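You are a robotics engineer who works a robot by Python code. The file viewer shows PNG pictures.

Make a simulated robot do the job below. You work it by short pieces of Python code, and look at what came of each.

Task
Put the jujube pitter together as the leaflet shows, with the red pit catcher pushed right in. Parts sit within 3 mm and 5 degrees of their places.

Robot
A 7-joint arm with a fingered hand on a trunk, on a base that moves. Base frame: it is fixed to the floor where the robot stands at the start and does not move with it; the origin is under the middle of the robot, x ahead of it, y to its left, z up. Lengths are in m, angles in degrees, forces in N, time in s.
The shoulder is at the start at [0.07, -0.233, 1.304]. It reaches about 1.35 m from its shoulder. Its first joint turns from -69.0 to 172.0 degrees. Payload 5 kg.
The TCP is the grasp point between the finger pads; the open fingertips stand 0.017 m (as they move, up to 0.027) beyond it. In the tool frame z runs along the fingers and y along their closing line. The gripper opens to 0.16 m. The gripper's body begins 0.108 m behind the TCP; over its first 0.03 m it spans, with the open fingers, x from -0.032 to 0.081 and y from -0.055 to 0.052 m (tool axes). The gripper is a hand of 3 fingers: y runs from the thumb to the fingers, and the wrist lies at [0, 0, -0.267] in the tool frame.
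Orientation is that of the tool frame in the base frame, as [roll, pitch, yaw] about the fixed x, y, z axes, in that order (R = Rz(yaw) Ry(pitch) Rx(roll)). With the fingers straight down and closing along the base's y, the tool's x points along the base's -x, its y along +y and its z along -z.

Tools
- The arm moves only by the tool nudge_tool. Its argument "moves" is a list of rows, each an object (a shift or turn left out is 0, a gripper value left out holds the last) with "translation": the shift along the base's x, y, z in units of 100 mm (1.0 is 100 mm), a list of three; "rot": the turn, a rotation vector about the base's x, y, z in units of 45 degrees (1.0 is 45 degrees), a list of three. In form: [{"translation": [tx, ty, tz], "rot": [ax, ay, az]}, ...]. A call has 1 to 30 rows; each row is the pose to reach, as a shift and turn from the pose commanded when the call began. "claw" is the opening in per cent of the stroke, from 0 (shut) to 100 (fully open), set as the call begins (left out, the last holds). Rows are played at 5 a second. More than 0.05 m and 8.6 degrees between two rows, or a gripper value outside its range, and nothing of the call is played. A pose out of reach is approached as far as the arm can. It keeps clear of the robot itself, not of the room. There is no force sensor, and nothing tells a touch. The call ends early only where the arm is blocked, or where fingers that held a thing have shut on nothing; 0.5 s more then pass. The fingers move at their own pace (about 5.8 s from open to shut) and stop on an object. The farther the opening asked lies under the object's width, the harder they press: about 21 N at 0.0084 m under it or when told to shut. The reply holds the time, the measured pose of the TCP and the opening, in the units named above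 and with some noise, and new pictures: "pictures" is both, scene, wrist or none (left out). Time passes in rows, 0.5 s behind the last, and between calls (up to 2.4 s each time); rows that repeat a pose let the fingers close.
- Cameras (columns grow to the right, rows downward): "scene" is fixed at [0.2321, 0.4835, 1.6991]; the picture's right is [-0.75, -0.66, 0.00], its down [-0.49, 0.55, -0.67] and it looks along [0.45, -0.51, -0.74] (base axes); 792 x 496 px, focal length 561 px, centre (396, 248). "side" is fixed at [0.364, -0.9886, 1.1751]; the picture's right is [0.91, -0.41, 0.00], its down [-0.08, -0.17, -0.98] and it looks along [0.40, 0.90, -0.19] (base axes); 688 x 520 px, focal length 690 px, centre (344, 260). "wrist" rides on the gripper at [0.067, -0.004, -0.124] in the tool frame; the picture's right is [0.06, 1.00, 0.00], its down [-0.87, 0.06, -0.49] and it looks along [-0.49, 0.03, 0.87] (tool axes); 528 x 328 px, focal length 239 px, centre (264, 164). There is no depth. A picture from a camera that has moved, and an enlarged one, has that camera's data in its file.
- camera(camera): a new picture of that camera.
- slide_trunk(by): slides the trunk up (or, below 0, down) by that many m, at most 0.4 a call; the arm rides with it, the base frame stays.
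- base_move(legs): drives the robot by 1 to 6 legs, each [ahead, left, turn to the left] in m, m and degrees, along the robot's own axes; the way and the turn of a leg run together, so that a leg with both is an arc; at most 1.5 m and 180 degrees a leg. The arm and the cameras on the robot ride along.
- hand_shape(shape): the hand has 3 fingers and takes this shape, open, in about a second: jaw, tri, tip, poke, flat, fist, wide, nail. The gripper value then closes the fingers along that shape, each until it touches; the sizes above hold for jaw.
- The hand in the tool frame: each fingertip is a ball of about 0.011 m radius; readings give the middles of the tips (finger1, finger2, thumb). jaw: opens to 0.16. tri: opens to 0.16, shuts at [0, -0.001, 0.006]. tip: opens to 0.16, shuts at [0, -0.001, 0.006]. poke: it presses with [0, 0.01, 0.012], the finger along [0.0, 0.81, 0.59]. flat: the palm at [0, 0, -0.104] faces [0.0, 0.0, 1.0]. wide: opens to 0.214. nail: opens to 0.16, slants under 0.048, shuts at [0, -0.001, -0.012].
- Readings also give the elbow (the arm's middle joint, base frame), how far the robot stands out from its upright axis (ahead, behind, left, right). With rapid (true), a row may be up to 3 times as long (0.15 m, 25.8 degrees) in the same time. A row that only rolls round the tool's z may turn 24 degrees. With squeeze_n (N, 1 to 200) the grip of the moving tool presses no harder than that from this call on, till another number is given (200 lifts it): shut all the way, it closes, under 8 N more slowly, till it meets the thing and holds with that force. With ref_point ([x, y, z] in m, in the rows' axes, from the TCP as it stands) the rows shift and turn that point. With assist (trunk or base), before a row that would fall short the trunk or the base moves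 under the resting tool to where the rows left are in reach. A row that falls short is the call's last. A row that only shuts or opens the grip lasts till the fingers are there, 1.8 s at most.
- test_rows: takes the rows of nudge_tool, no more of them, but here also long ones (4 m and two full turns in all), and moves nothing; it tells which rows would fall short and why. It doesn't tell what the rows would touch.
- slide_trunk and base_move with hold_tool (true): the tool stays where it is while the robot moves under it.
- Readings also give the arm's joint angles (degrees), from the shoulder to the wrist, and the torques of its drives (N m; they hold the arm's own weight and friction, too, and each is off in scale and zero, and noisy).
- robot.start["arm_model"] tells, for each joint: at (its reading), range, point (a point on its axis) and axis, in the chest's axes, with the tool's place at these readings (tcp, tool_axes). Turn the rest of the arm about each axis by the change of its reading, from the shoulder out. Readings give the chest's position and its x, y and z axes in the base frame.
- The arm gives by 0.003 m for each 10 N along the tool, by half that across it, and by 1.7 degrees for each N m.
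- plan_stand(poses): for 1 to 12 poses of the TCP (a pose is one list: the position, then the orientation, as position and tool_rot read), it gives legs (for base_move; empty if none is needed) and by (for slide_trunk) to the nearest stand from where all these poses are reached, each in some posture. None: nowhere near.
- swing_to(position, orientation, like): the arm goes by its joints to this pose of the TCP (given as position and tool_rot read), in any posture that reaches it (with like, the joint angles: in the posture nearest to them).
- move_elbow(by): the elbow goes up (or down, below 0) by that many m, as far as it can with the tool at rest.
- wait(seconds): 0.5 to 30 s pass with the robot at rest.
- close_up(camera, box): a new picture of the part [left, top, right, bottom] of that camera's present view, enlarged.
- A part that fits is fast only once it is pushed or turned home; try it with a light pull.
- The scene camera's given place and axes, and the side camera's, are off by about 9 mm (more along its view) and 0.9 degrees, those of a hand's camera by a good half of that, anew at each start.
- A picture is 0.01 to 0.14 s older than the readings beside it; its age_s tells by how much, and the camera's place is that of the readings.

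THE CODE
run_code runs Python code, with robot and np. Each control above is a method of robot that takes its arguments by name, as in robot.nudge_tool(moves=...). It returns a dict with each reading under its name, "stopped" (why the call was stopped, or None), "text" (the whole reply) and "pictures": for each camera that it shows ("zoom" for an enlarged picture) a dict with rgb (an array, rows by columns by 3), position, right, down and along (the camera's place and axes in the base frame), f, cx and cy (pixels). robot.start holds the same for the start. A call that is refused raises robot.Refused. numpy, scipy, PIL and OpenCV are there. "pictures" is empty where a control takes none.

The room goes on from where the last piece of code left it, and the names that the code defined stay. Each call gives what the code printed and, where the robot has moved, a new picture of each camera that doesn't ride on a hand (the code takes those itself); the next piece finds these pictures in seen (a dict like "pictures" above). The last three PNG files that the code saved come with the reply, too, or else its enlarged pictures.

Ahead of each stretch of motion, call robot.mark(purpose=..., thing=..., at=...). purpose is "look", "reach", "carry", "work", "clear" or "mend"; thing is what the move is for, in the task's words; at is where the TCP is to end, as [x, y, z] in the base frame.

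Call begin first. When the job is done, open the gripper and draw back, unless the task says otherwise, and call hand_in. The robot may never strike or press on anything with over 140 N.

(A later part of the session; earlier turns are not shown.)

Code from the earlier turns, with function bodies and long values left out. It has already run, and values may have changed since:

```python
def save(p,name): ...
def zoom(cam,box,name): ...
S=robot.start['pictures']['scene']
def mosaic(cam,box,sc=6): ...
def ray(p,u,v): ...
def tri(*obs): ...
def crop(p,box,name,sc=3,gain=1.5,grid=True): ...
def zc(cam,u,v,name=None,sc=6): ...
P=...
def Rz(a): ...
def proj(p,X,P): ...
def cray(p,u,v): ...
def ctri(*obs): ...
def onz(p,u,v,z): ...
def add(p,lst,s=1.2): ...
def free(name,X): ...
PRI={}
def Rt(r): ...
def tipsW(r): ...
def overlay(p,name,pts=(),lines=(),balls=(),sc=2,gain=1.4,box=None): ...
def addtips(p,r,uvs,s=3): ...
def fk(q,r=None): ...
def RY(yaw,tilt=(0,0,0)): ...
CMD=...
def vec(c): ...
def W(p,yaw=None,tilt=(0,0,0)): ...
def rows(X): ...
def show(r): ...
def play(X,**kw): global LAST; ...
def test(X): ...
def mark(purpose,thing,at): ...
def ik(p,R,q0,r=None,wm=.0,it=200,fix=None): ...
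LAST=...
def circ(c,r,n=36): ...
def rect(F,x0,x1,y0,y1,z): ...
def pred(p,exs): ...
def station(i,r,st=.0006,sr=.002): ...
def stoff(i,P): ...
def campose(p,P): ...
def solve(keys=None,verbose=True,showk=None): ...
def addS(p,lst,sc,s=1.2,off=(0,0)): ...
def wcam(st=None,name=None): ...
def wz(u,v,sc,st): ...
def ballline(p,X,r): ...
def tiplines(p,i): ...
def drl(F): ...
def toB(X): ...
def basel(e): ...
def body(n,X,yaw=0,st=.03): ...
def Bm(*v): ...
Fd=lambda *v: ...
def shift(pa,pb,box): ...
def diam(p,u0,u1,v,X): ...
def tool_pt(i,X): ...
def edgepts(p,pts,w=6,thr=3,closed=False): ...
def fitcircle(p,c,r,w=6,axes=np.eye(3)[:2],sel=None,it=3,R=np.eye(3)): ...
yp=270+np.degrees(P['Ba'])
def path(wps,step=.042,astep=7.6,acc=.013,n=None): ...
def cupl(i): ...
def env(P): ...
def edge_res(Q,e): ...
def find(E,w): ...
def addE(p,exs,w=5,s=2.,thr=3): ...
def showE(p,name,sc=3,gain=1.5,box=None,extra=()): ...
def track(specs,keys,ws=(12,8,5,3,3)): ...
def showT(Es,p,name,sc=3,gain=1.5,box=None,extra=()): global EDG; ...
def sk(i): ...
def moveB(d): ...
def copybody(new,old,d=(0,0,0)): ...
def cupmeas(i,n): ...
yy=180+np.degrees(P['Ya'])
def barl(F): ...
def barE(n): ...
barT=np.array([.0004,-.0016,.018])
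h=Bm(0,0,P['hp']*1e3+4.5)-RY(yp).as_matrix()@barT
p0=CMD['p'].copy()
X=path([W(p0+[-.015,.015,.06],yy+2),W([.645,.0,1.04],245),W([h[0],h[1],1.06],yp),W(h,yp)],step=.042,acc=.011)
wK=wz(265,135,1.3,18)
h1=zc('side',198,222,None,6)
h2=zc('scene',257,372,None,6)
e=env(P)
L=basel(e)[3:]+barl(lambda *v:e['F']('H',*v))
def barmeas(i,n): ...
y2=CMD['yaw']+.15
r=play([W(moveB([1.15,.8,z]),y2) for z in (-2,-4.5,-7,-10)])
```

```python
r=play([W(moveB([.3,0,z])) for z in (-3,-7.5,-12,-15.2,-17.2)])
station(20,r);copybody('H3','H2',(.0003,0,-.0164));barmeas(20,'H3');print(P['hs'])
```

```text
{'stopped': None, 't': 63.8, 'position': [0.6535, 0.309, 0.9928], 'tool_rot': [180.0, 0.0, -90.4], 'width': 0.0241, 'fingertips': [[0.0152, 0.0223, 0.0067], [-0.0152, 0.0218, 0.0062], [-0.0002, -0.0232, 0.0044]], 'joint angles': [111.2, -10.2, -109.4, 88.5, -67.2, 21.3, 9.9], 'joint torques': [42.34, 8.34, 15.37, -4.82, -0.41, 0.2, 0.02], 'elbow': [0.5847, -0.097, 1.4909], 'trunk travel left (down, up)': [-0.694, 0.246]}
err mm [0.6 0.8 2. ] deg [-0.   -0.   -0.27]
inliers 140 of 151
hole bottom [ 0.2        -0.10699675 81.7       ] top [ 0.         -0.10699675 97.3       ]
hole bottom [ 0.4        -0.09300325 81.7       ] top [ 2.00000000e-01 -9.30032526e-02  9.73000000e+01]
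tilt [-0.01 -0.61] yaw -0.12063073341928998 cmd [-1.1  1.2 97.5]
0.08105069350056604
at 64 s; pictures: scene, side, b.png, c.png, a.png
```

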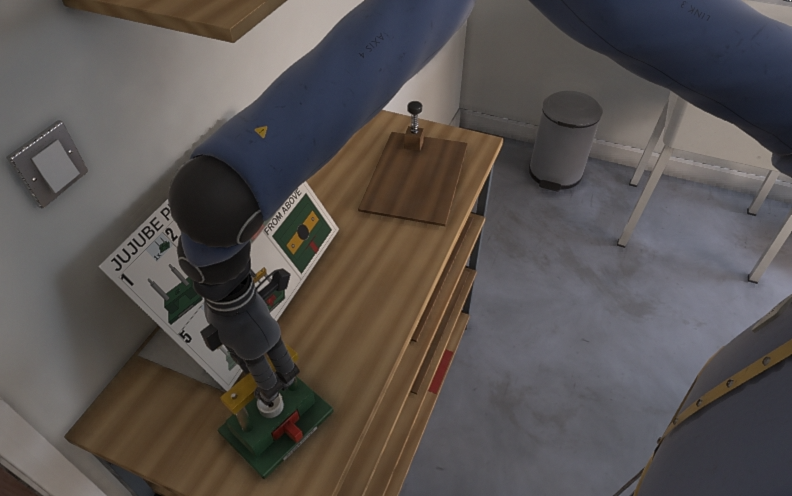

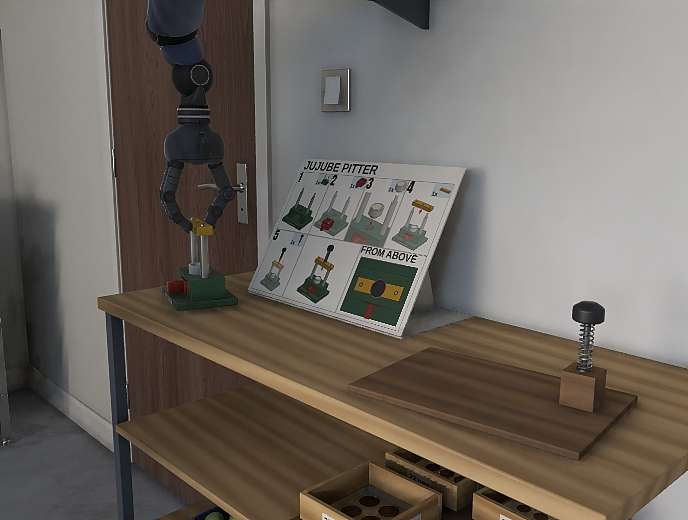

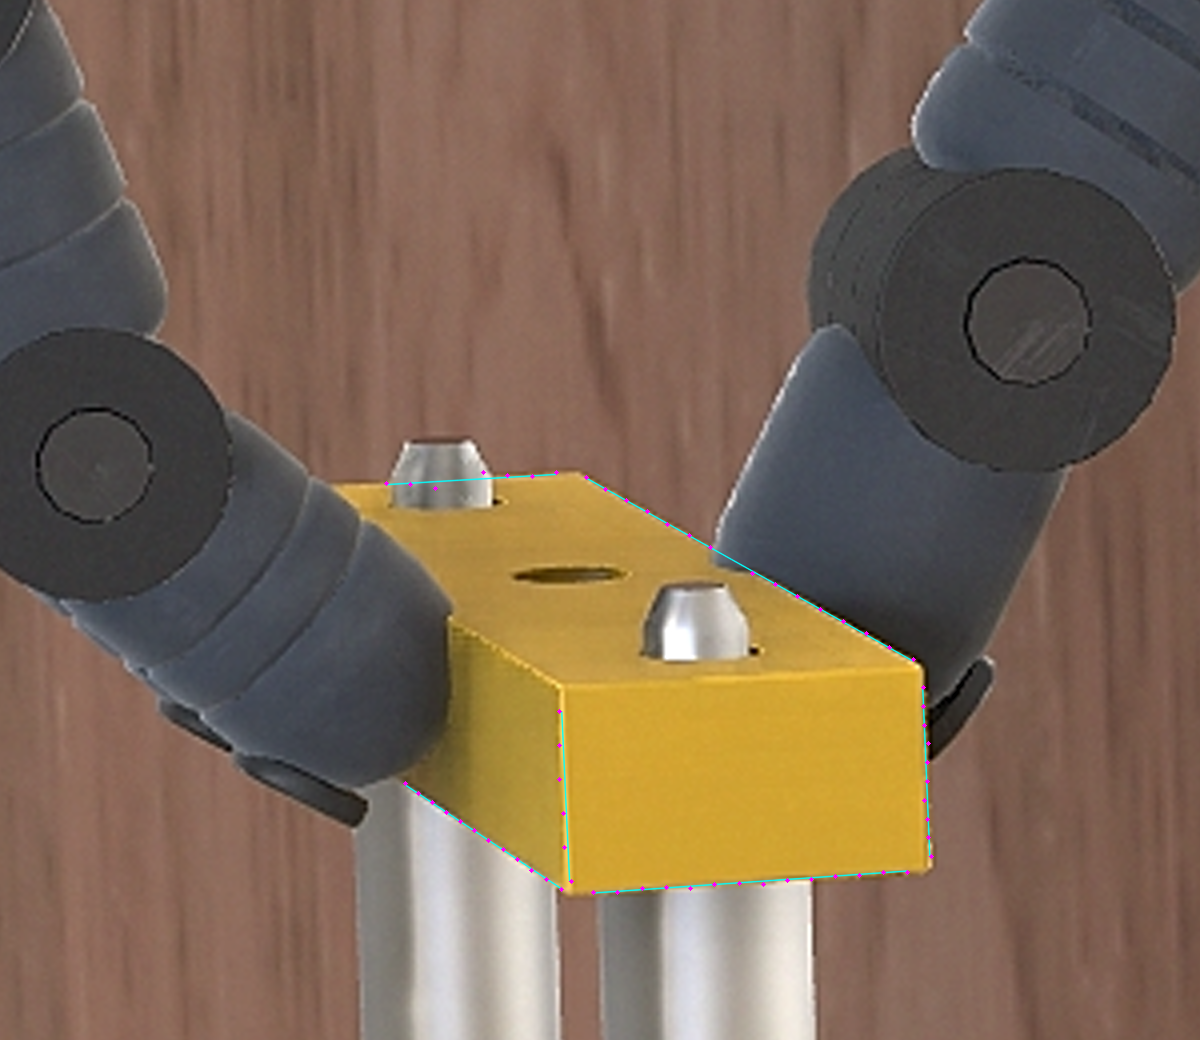

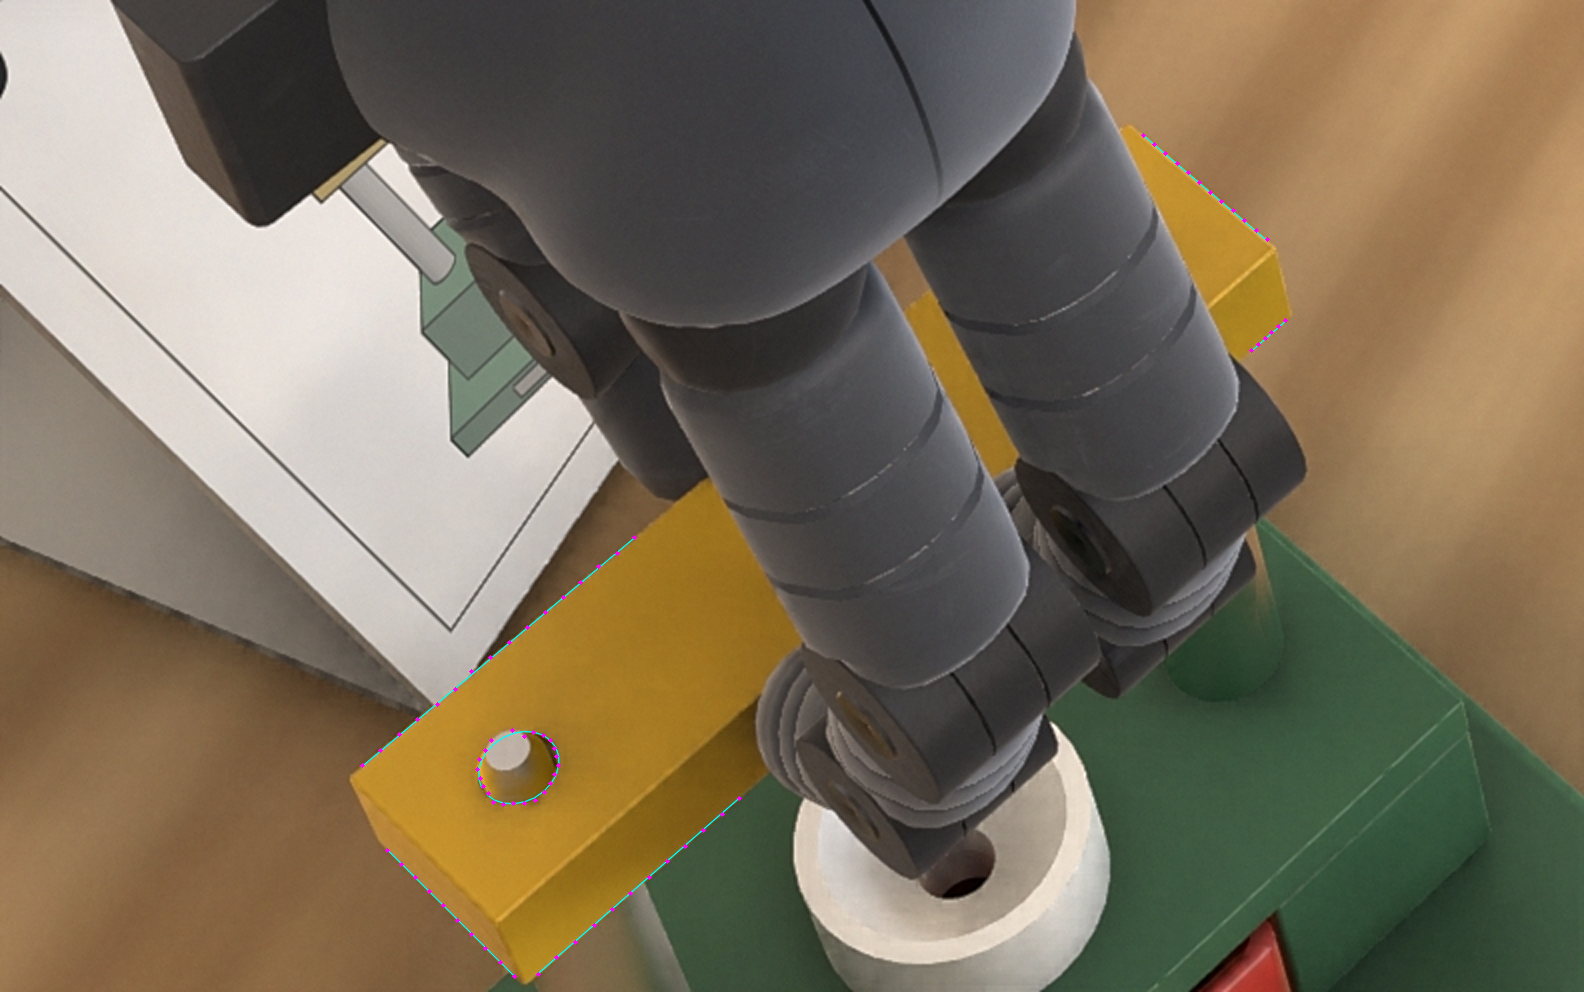

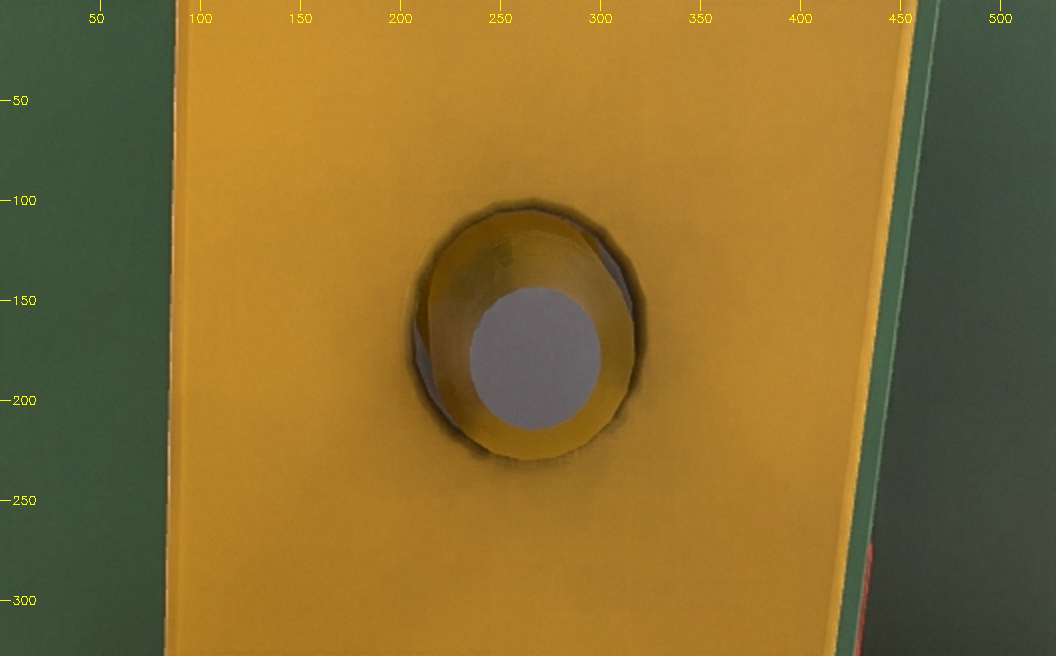

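```python
k1=zc('side',587,338,None,6);k2=zc('scene',415,120,None,6)
e=env(P)
P.update(kr=.018,kb=.056,kc=.070,kt=.076,rr=.004,wr=.0092,rl=.038)
body('N',e['K'](0,0,P['kh']),0,.05);PRI['Nc']=(0,.001)
def plgl(n):
    e=env(P);return [list(e['CI'](n,(0,0,z),r_,0,360,37)) for z,r_ in ((0,P['wr']),(P['kb'],P['kr']),(P['kc'],P['kr']),(-P['rl'],P['rr']))]
overlay(k1,'a.png',lines=plgl('N'),gain=1.6);overlay(k2,'b.png',lines=plgl('N'),gain=1.8,sc=3,box=[250,80,550,420])
sh=zc('scene',175,30,'c.png',3)
nw=np.array([.949,.316,0])
o,d=cray(S,65,5);t=(1.018-o@nw)/(d@nw);zsh=(o+t*d)[2];print('shelf underside',zsh,onz(S,234,41,zsh),onz(S,234,41,zsh)@nw,onz(S,287,0,zsh)@nw)
```

```text
shelf underside 1.403432626094265 [0.76164984 0.15852124 1.40343263] 0.7728984065968046 0.771085594778684
at 64 s; pictures: a.png, b.png, c.png
```

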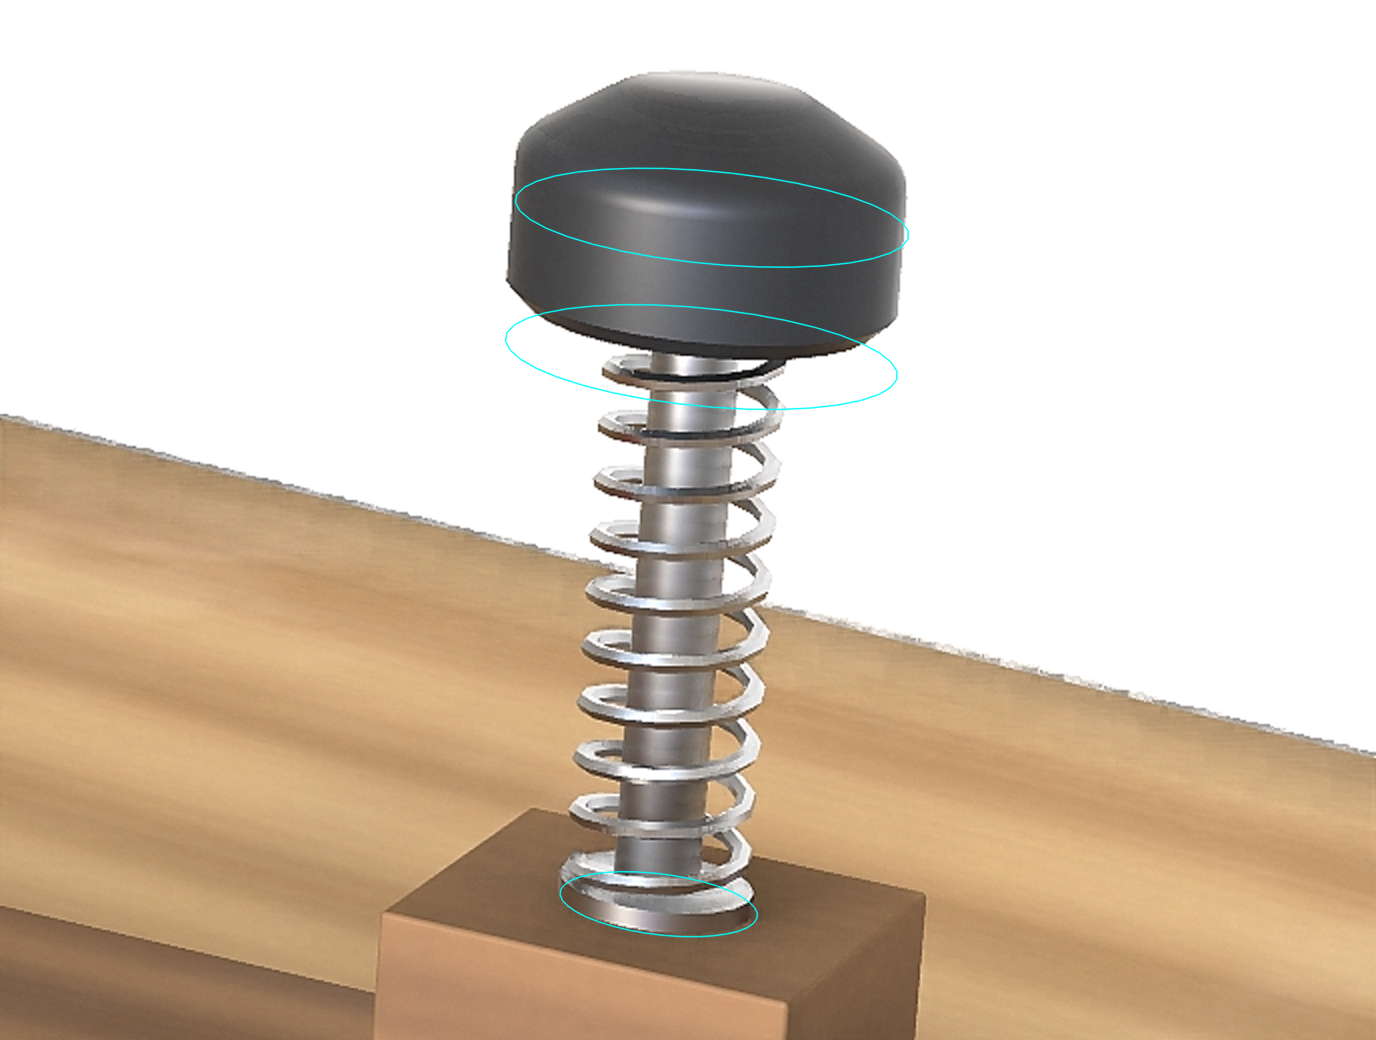

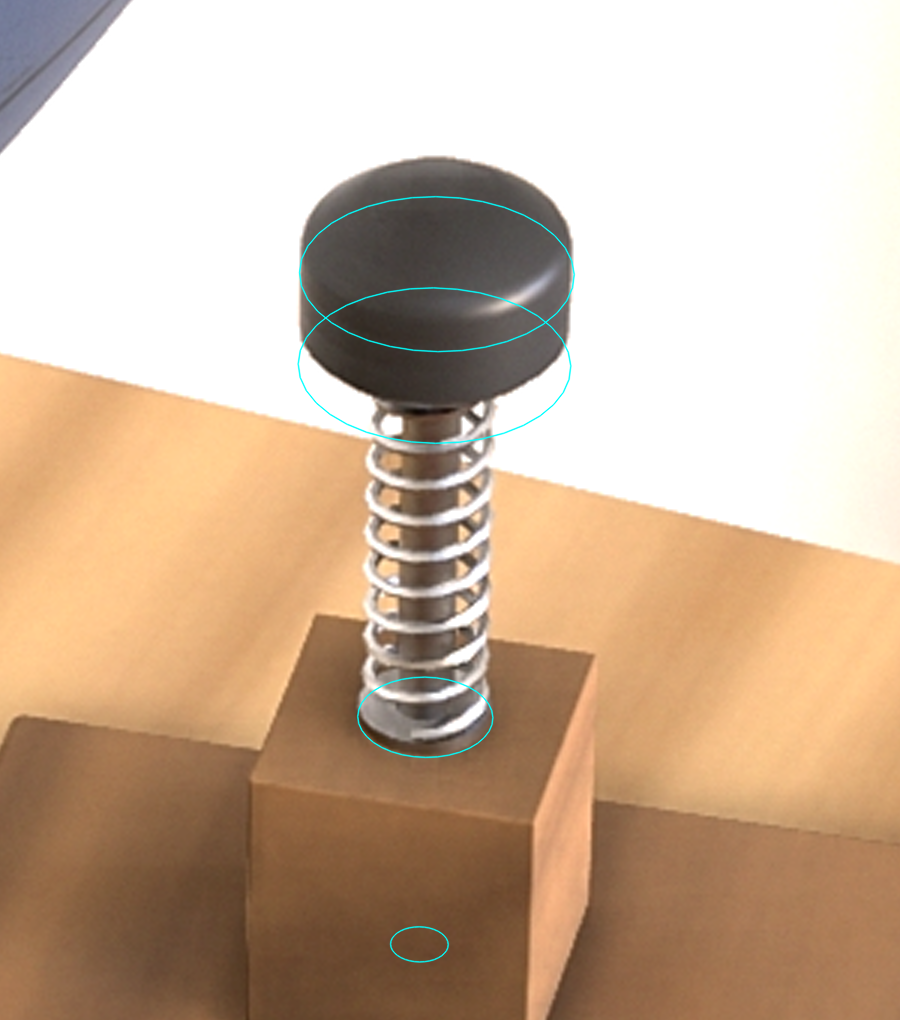

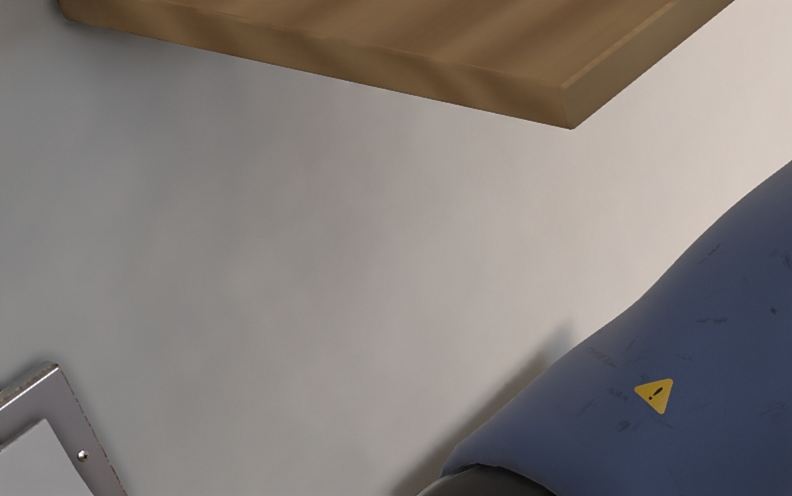

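```python
P.update(kb=.062,kc=.0755,kr=.0179)
e=env(P);kn=e['K'](0,0,P['kh']+.0688)
def lean(deg,dirn): return deg*np.array([-np.sin(np.radians(dirn)),np.cos(np.radians(dirn)),0])
sw=np.array([-.316,.949,0])
def shelfd(X):
    w,s,z=X@nw,X@sw,X[...,2]
    return np.sqrt(np.maximum(.770-w,0)**2+np.maximum(s+.088,0)**2+np.maximum(1.40-z,0)**2)
def clear(X,q=None):
    q=np.array(LAST['joint angles'] if q is None else q);out=[]
    for x in X:
        q,er,pts=ik(x[:3],RY(x[3],x[4:]).as_matrix(),q,LAST,wm=0)
        seg=np.linspace(pts[3],pts[4],12)
        out.append(min((shelfd(seg)-np.linspace(.065,.047,12)).min(),shelfd(pts[5])-.042))
    return np.round(out,3),q.round()
knT=np.array([0,.002,.0056])
ypl=187.
for tl in (0,10,12):
    tv=lean(tl,198);g=kn-RY(ypl,tv).as_matrix()@knT
    print(tl,g.round(4),clear([W(g,ypl,tv),W(g+[0,0,.03],ypl,tv),W(g+[0,0,.052],ypl,tv)],[108,34,-124,70,-70,20,20]))
tv=lean(11,198);g=kn-RY(ypl,tv).as_matrix()@knT
p0=CMD['p'].copy()
X=path([W(p0+[0,0,.06]),W([.625,.08,1.05],245,tv*.3),W([.76,-.27,1.035],200,tv),W(g+[-.01,0,.055],ypl,tv),W(g,ypl,tv)],step=.047,acc=.013)
print(len(X));print(X[:,:4].round(3));test(X);print(clear(X))
```

```text
0 [ 0.9494 -0.403   0.9653] (array([ 0.034,  0.005, -0.017]), array([ 110.,   34., -124.,   66.,  -76.,   24.,   23.]))
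10 [ 0.9484 -0.4033  0.9652] (array([0.06 , 0.039, 0.027]), array([ 110.,   42., -120.,   77.,  -67.,   16.,   29.]))
12 [ 0.9483 -0.4034  0.9651] (array([0.069, 0.05 , 0.039]), array([ 111.,   43., -120.,   79.,  -66.,   14.,   30.]))
24
[[ 6.53000e-01  3.08000e-01  9.98000e-01  2.69821e+02]
 [ 6.52000e-01  3.02000e-01  1.01600e+00  2.69186e+02]
 [ 6.50000e-01  2.84000e-01  1.03300e+00  2.67275e+02]
 [ 6.46000e-01  2.52000e-01  1.04500e+00  2.63772e+02]
 [ 6.41000e-01  2.08000e-01  1.05000e+00  2.58985e+02]
 [ 6.37000e-01  1.63000e-01  1.05000e+00  2.53993e+02]
 [ 6.38000e-01  1.18000e-01  1.04900e+00  2.48774e+02]
 [ 6.44000e-01  7.30000e-02  1.04800e+00  2.43425e+02]
 [ 6.53000e-01  2.80000e-02  1.04700e+00  2.38009e+02]
 [ 6.65000e-01 -1.60000e-02  1.04600e+00  2.32564e+02]
 [ 6.79000e-01 -5.90000e-02  1.04400e+00  2.27109e+02]
 [ 6.95000e-01 -1.02000e-01  1.04200e+00  2.21658e+02]
 [ 7.13000e-01 -1.43000e-01  1.04000e+00  2.16310e+02]
 [ 7.32000e-01 -1.85000e-01  1.03800e+00  2.11153e+02]
 [ 7.54000e-01 -2.24000e-01  1.03600e+00  2.06248e+02]
 [ 7.79000e-01 -2.62000e-01  1.03400e+00  2.01689e+02]
 [ 8.07000e-01 -2.98000e-01  1.03100e+00  1.97616e+02]
 [ 8.40000e-01 -3.29000e-01  1.02800e+00  1.94243e+02]
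 [ 8.76000e-01 -3.56000e-01  1.02400e+00  1.91586e+02]
 [ 9.07000e-01 -3.79000e-01  1.01400e+00  1.89410e+02]
 [ 9.29000e-01 -3.94000e-01  1.00000e+00  1.87932e+02]
 [ 9.42000e-01 -4.01000e-01  9.83000e-01  1.87208e+02]
 [ 9.47000e-01 -4.03000e-01  9.70000e-01  1.87016e+02]
 [ 9.48000e-01 -4.03000e-01  9.65000e-01  1.87000e+02]]
every row is in reach
fingertips at the last pose, as now bent (base frame): [[0.932, -0.383, 0.957], [0.961, -0.38, 0.963], [0.952, -0.426, 0.96]]
(array([0.097, 0.1  , 0.101, 0.104, 0.109, 0.113, 0.122, 0.133, 0.142,
       0.148, 0.151, 0.154, 0.154, 0.152, 0.148, 0.139, 0.126, 0.107,
       0.083, 0.063, 0.053, 0.055, 0.06 , 0.063]), array([ 106.,   43., -119.,   78.,  -64.,   12.,   29.]))
at 64 s; pictures: scene, side
```

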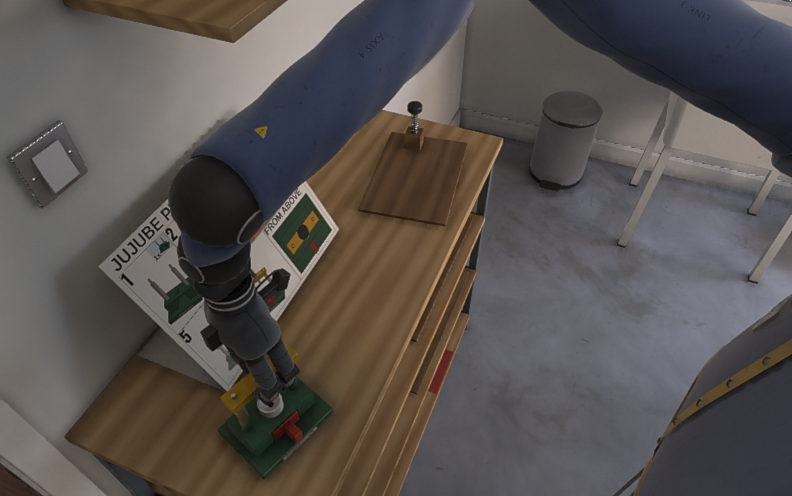

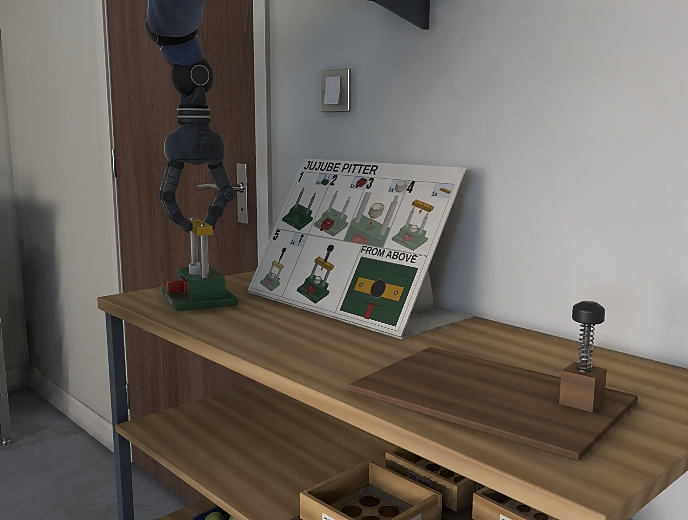

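```python
mark('clear','yellow bridge',p0+[0,0,.05])
r=play(W(p0+[0,0,.0008]),claw=33)
p0=CMD['p'].copy()
mark('reach','plunger',g)
gg=g+[0,0,-.0005]
X=path([W(p0+[0,0,.06]),W([.625,.08,1.05],245,tv*.3),W([.76,-.27,1.035],200,tv),W(gg+[-.008,0,.055],ypl,tv),W(gg,ypl,tv)],step=.047,acc=.012)
assert r['width']>.045
r=play(X)
station(21,r);wM=wz(265,125,2,21)
e=env(P)
overlay(wM,'a.png',lines=plgl('N')[1:3]+tiplines(wM,21),sc=3,gain=1.5)
h1=zc('side',587,315,None,5);h2=zc('scene',415,115,None,6)
overlay(h1,'b.png',lines=plgl('N')+tiplines(h1,21),gain=1.5);overlay(h2,'c.png',lines=plgl('N')+tiplines(h2,21),gain=1.8,sc=3,box=[250,80,550,420])
```

```text
{'stopped': None, 't': 65.1, 'position': [0.6541, 0.308, 0.9928], 'tool_rot': [180.0, 0.0, -90.4], 'width': 0.0525, 'fingertips': [[0.0151, 0.0351, 0.0062], [-0.0158, 0.036, 0.0061], [0.0008, -0.0379, 0.0053]], 'joint angles': [111.2, -10.2, -109.5, 88.6, -67.2, 21.2, 9.9], 'joint torques': [43.73, 8.81, 17.04, -6.02, 0.25, 0.19, 0.06], 'elbow': [0.5847, -0.097, 1.4909], 'trunk travel left (down, up)': [-0.694, 0.246]}
err mm [ 1.2 -0.2  1.2] deg [-0.   -0.   -0.27]
{'stopped': None, 't': 71.0, 'position': [0.9483, -0.4022, 0.9652], 'tool_rot': [177.8, 10.6, -173.2], 'width': 0.0528, 'fingertips': [[0.015, 0.0362, 0.0053], [-0.0151, 0.0365, 0.0059], [0.0008, -0.0379, 0.0053]], 'joint angles': [107.0, 42.4, -118.6, 78.9, -65.0, 11.7, 30.7], 'joint torques': [48.37, -7.68, 18.89, -3.63, 0.77, -0.13, 0.15], 'elbow': [0.4904, -0.586, 1.4129], 'trunk travel left (down, up)': [-0.694, 0.246]}
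err mm [-0.   1.2  0.6] deg [0.05 0.2  0.01]
at 71 s; pictures: scene, side, a.png, b.png, c.png
```

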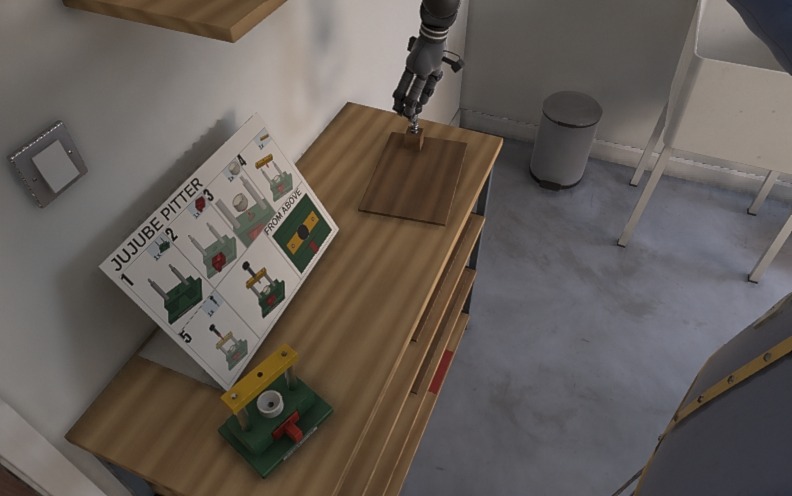

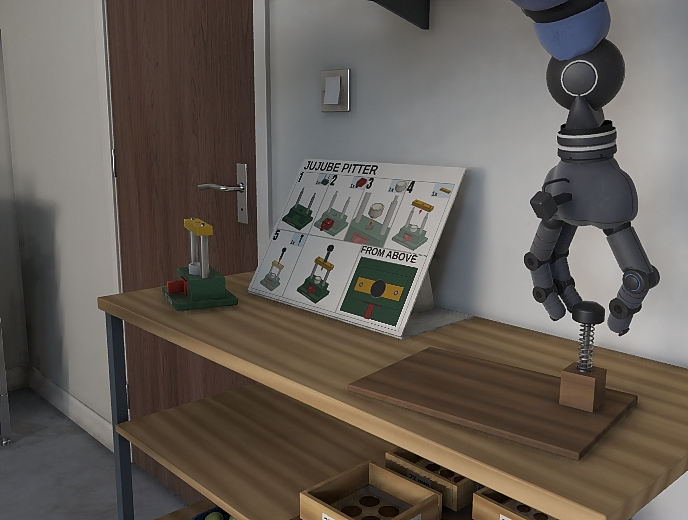

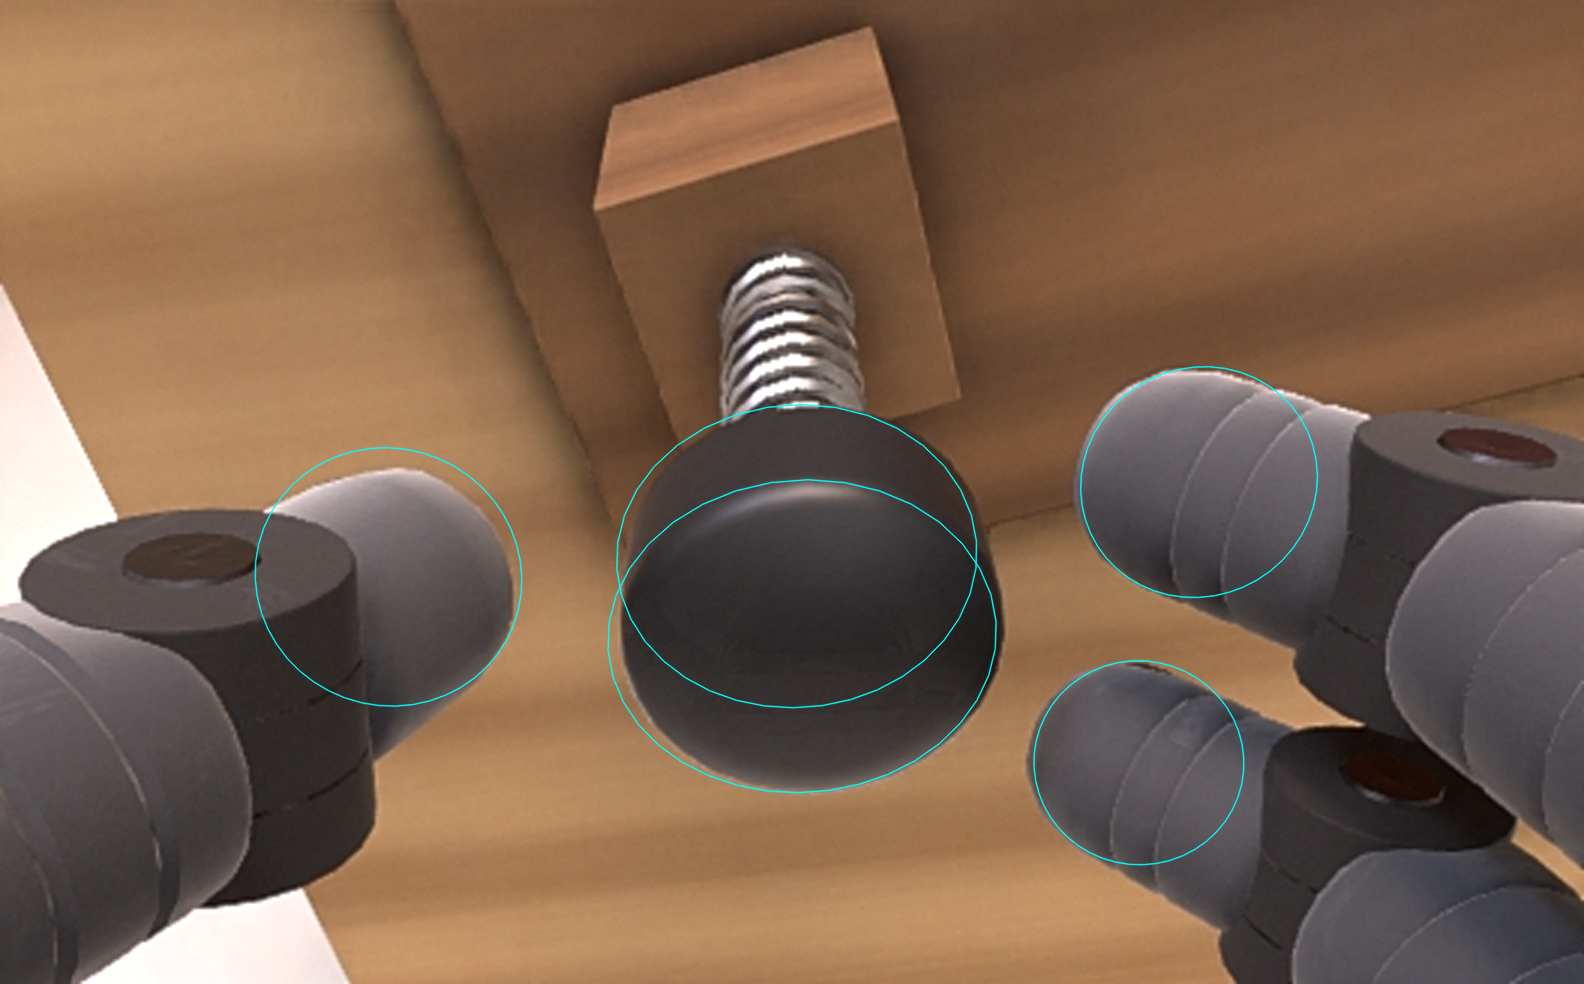

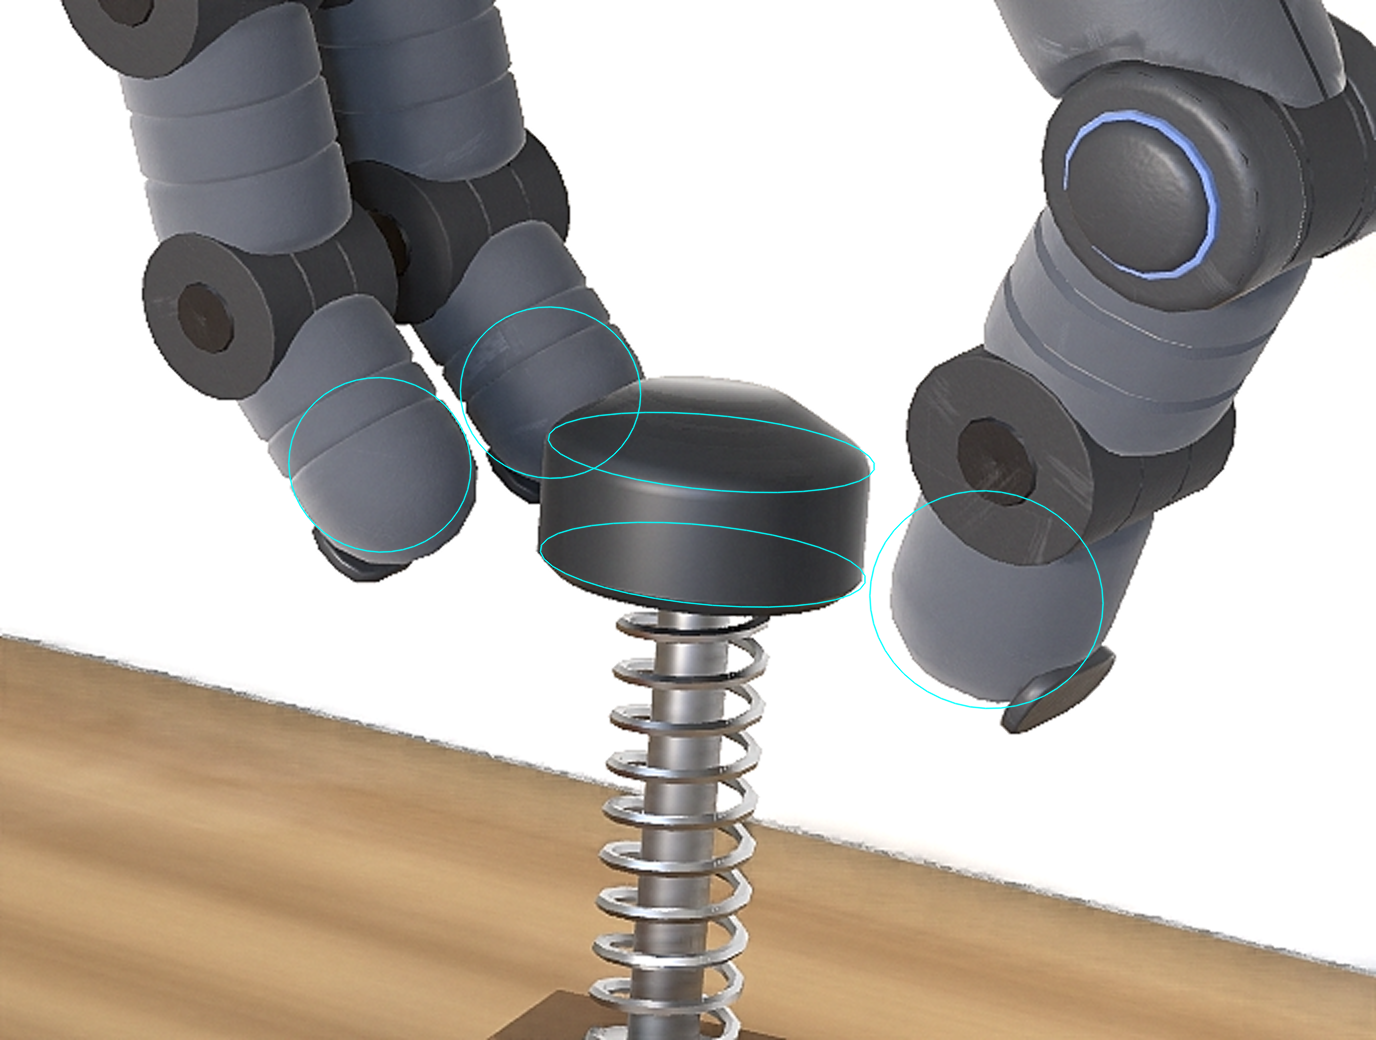

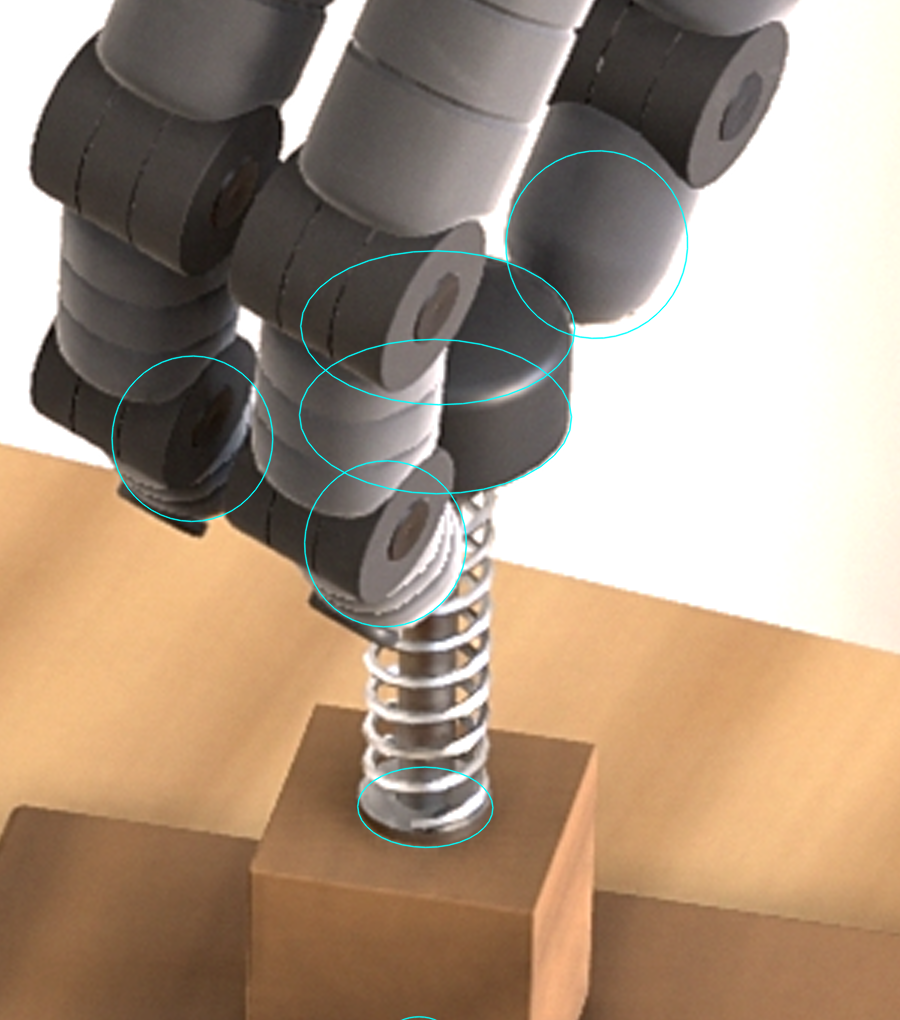

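```python
copybody('H4','H3');n='H4'
b1=zc('side',198,222,None,6);b2=zc('scene',257,380,None,6)
Es=track([(b1,[f'LI("{n}",(-yl,-.012,0),(-yl,.012,0),14)',f'LI("{n}",(-yl,-yw,.001),(-yl,-yw,.014),10)',f'LI("{n}",(yl,yw,.001),(yl,yw,.014),10)',f'LI("{n}",(-yl+.003,yw,0),(yl-.003,yw,0),16)',f'LI("{n}",(-yl+.003,-yw,yh),(yl-.003,-yw,yh),16)']),
 (b2,[f'LI("{n}",(-yl+.002,-yw,yh),(yl-.002,-yw,yh),20)',f'LI("{n}",(yl,-.012,0),(yl,.012,0),10)',f'LI("{n}",(-yl+.002,yw,0),(yl-.002,yw,0),20)',f'LI("{n}",(-yl,-.011,yh),(-yl,.012,yh),10)',f'CI("{n}",(0,0,yh),.0046,0,345,24)'])],[n+k for k in 'xyzabc'],(5,3,3))
hole=env(P)['F'](n,0,0,P['yh']);print('hole',toB(hole));showT(Es,b2,'c.png',2,1.5)
r=play(vec(CMD),claw=11,squeeze_n=11)
station(22,r);wM=wz(265,125,2,22)
overlay(wM,'a.png',lines=plgl('N')[1:3]+tiplines(wM,22),sc=3,gain=1.5)
h1=zc('side',587,350,None,3.6)
overlay(h1,'b.png',lines=plgl('N')+tiplines(h1,22)+[rect(e['K'],-P['kw'],P['kw'],-P['kw'],P['kw'],P['kh'])],gain=1.5)
```

```text
inliers 156 of 158
hole [ 0.2 -0.1 97.4]
{'stopped': None, 't': 72.3, 'position': [0.9482, -0.402, 0.965], 'tool_rot': [178.0, 10.6, -173.2], 'width': 0.0283, 'fingertips': [[0.0152, 0.0238, 0.0064], [-0.015, 0.0228, 0.0069], [-0.0006, -0.0252, 0.004]], 'joint angles': [107.0, 42.4, -118.6, 78.9, -65.0, 11.6, 30.8], 'joint torques': [49.73, -6.62, 20.2, -3.5, 0.97, -0.09, 0.07], 'elbow': [0.4904, -0.586, 1.4129], 'trunk travel left (down, up)': [-0.694, 0.246]}
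err mm [-0.1  1.4  0.4] deg [-0.14  0.18 -0.02]
at 72 s; pictures: scene, side, c.png, a.png, b.png
```

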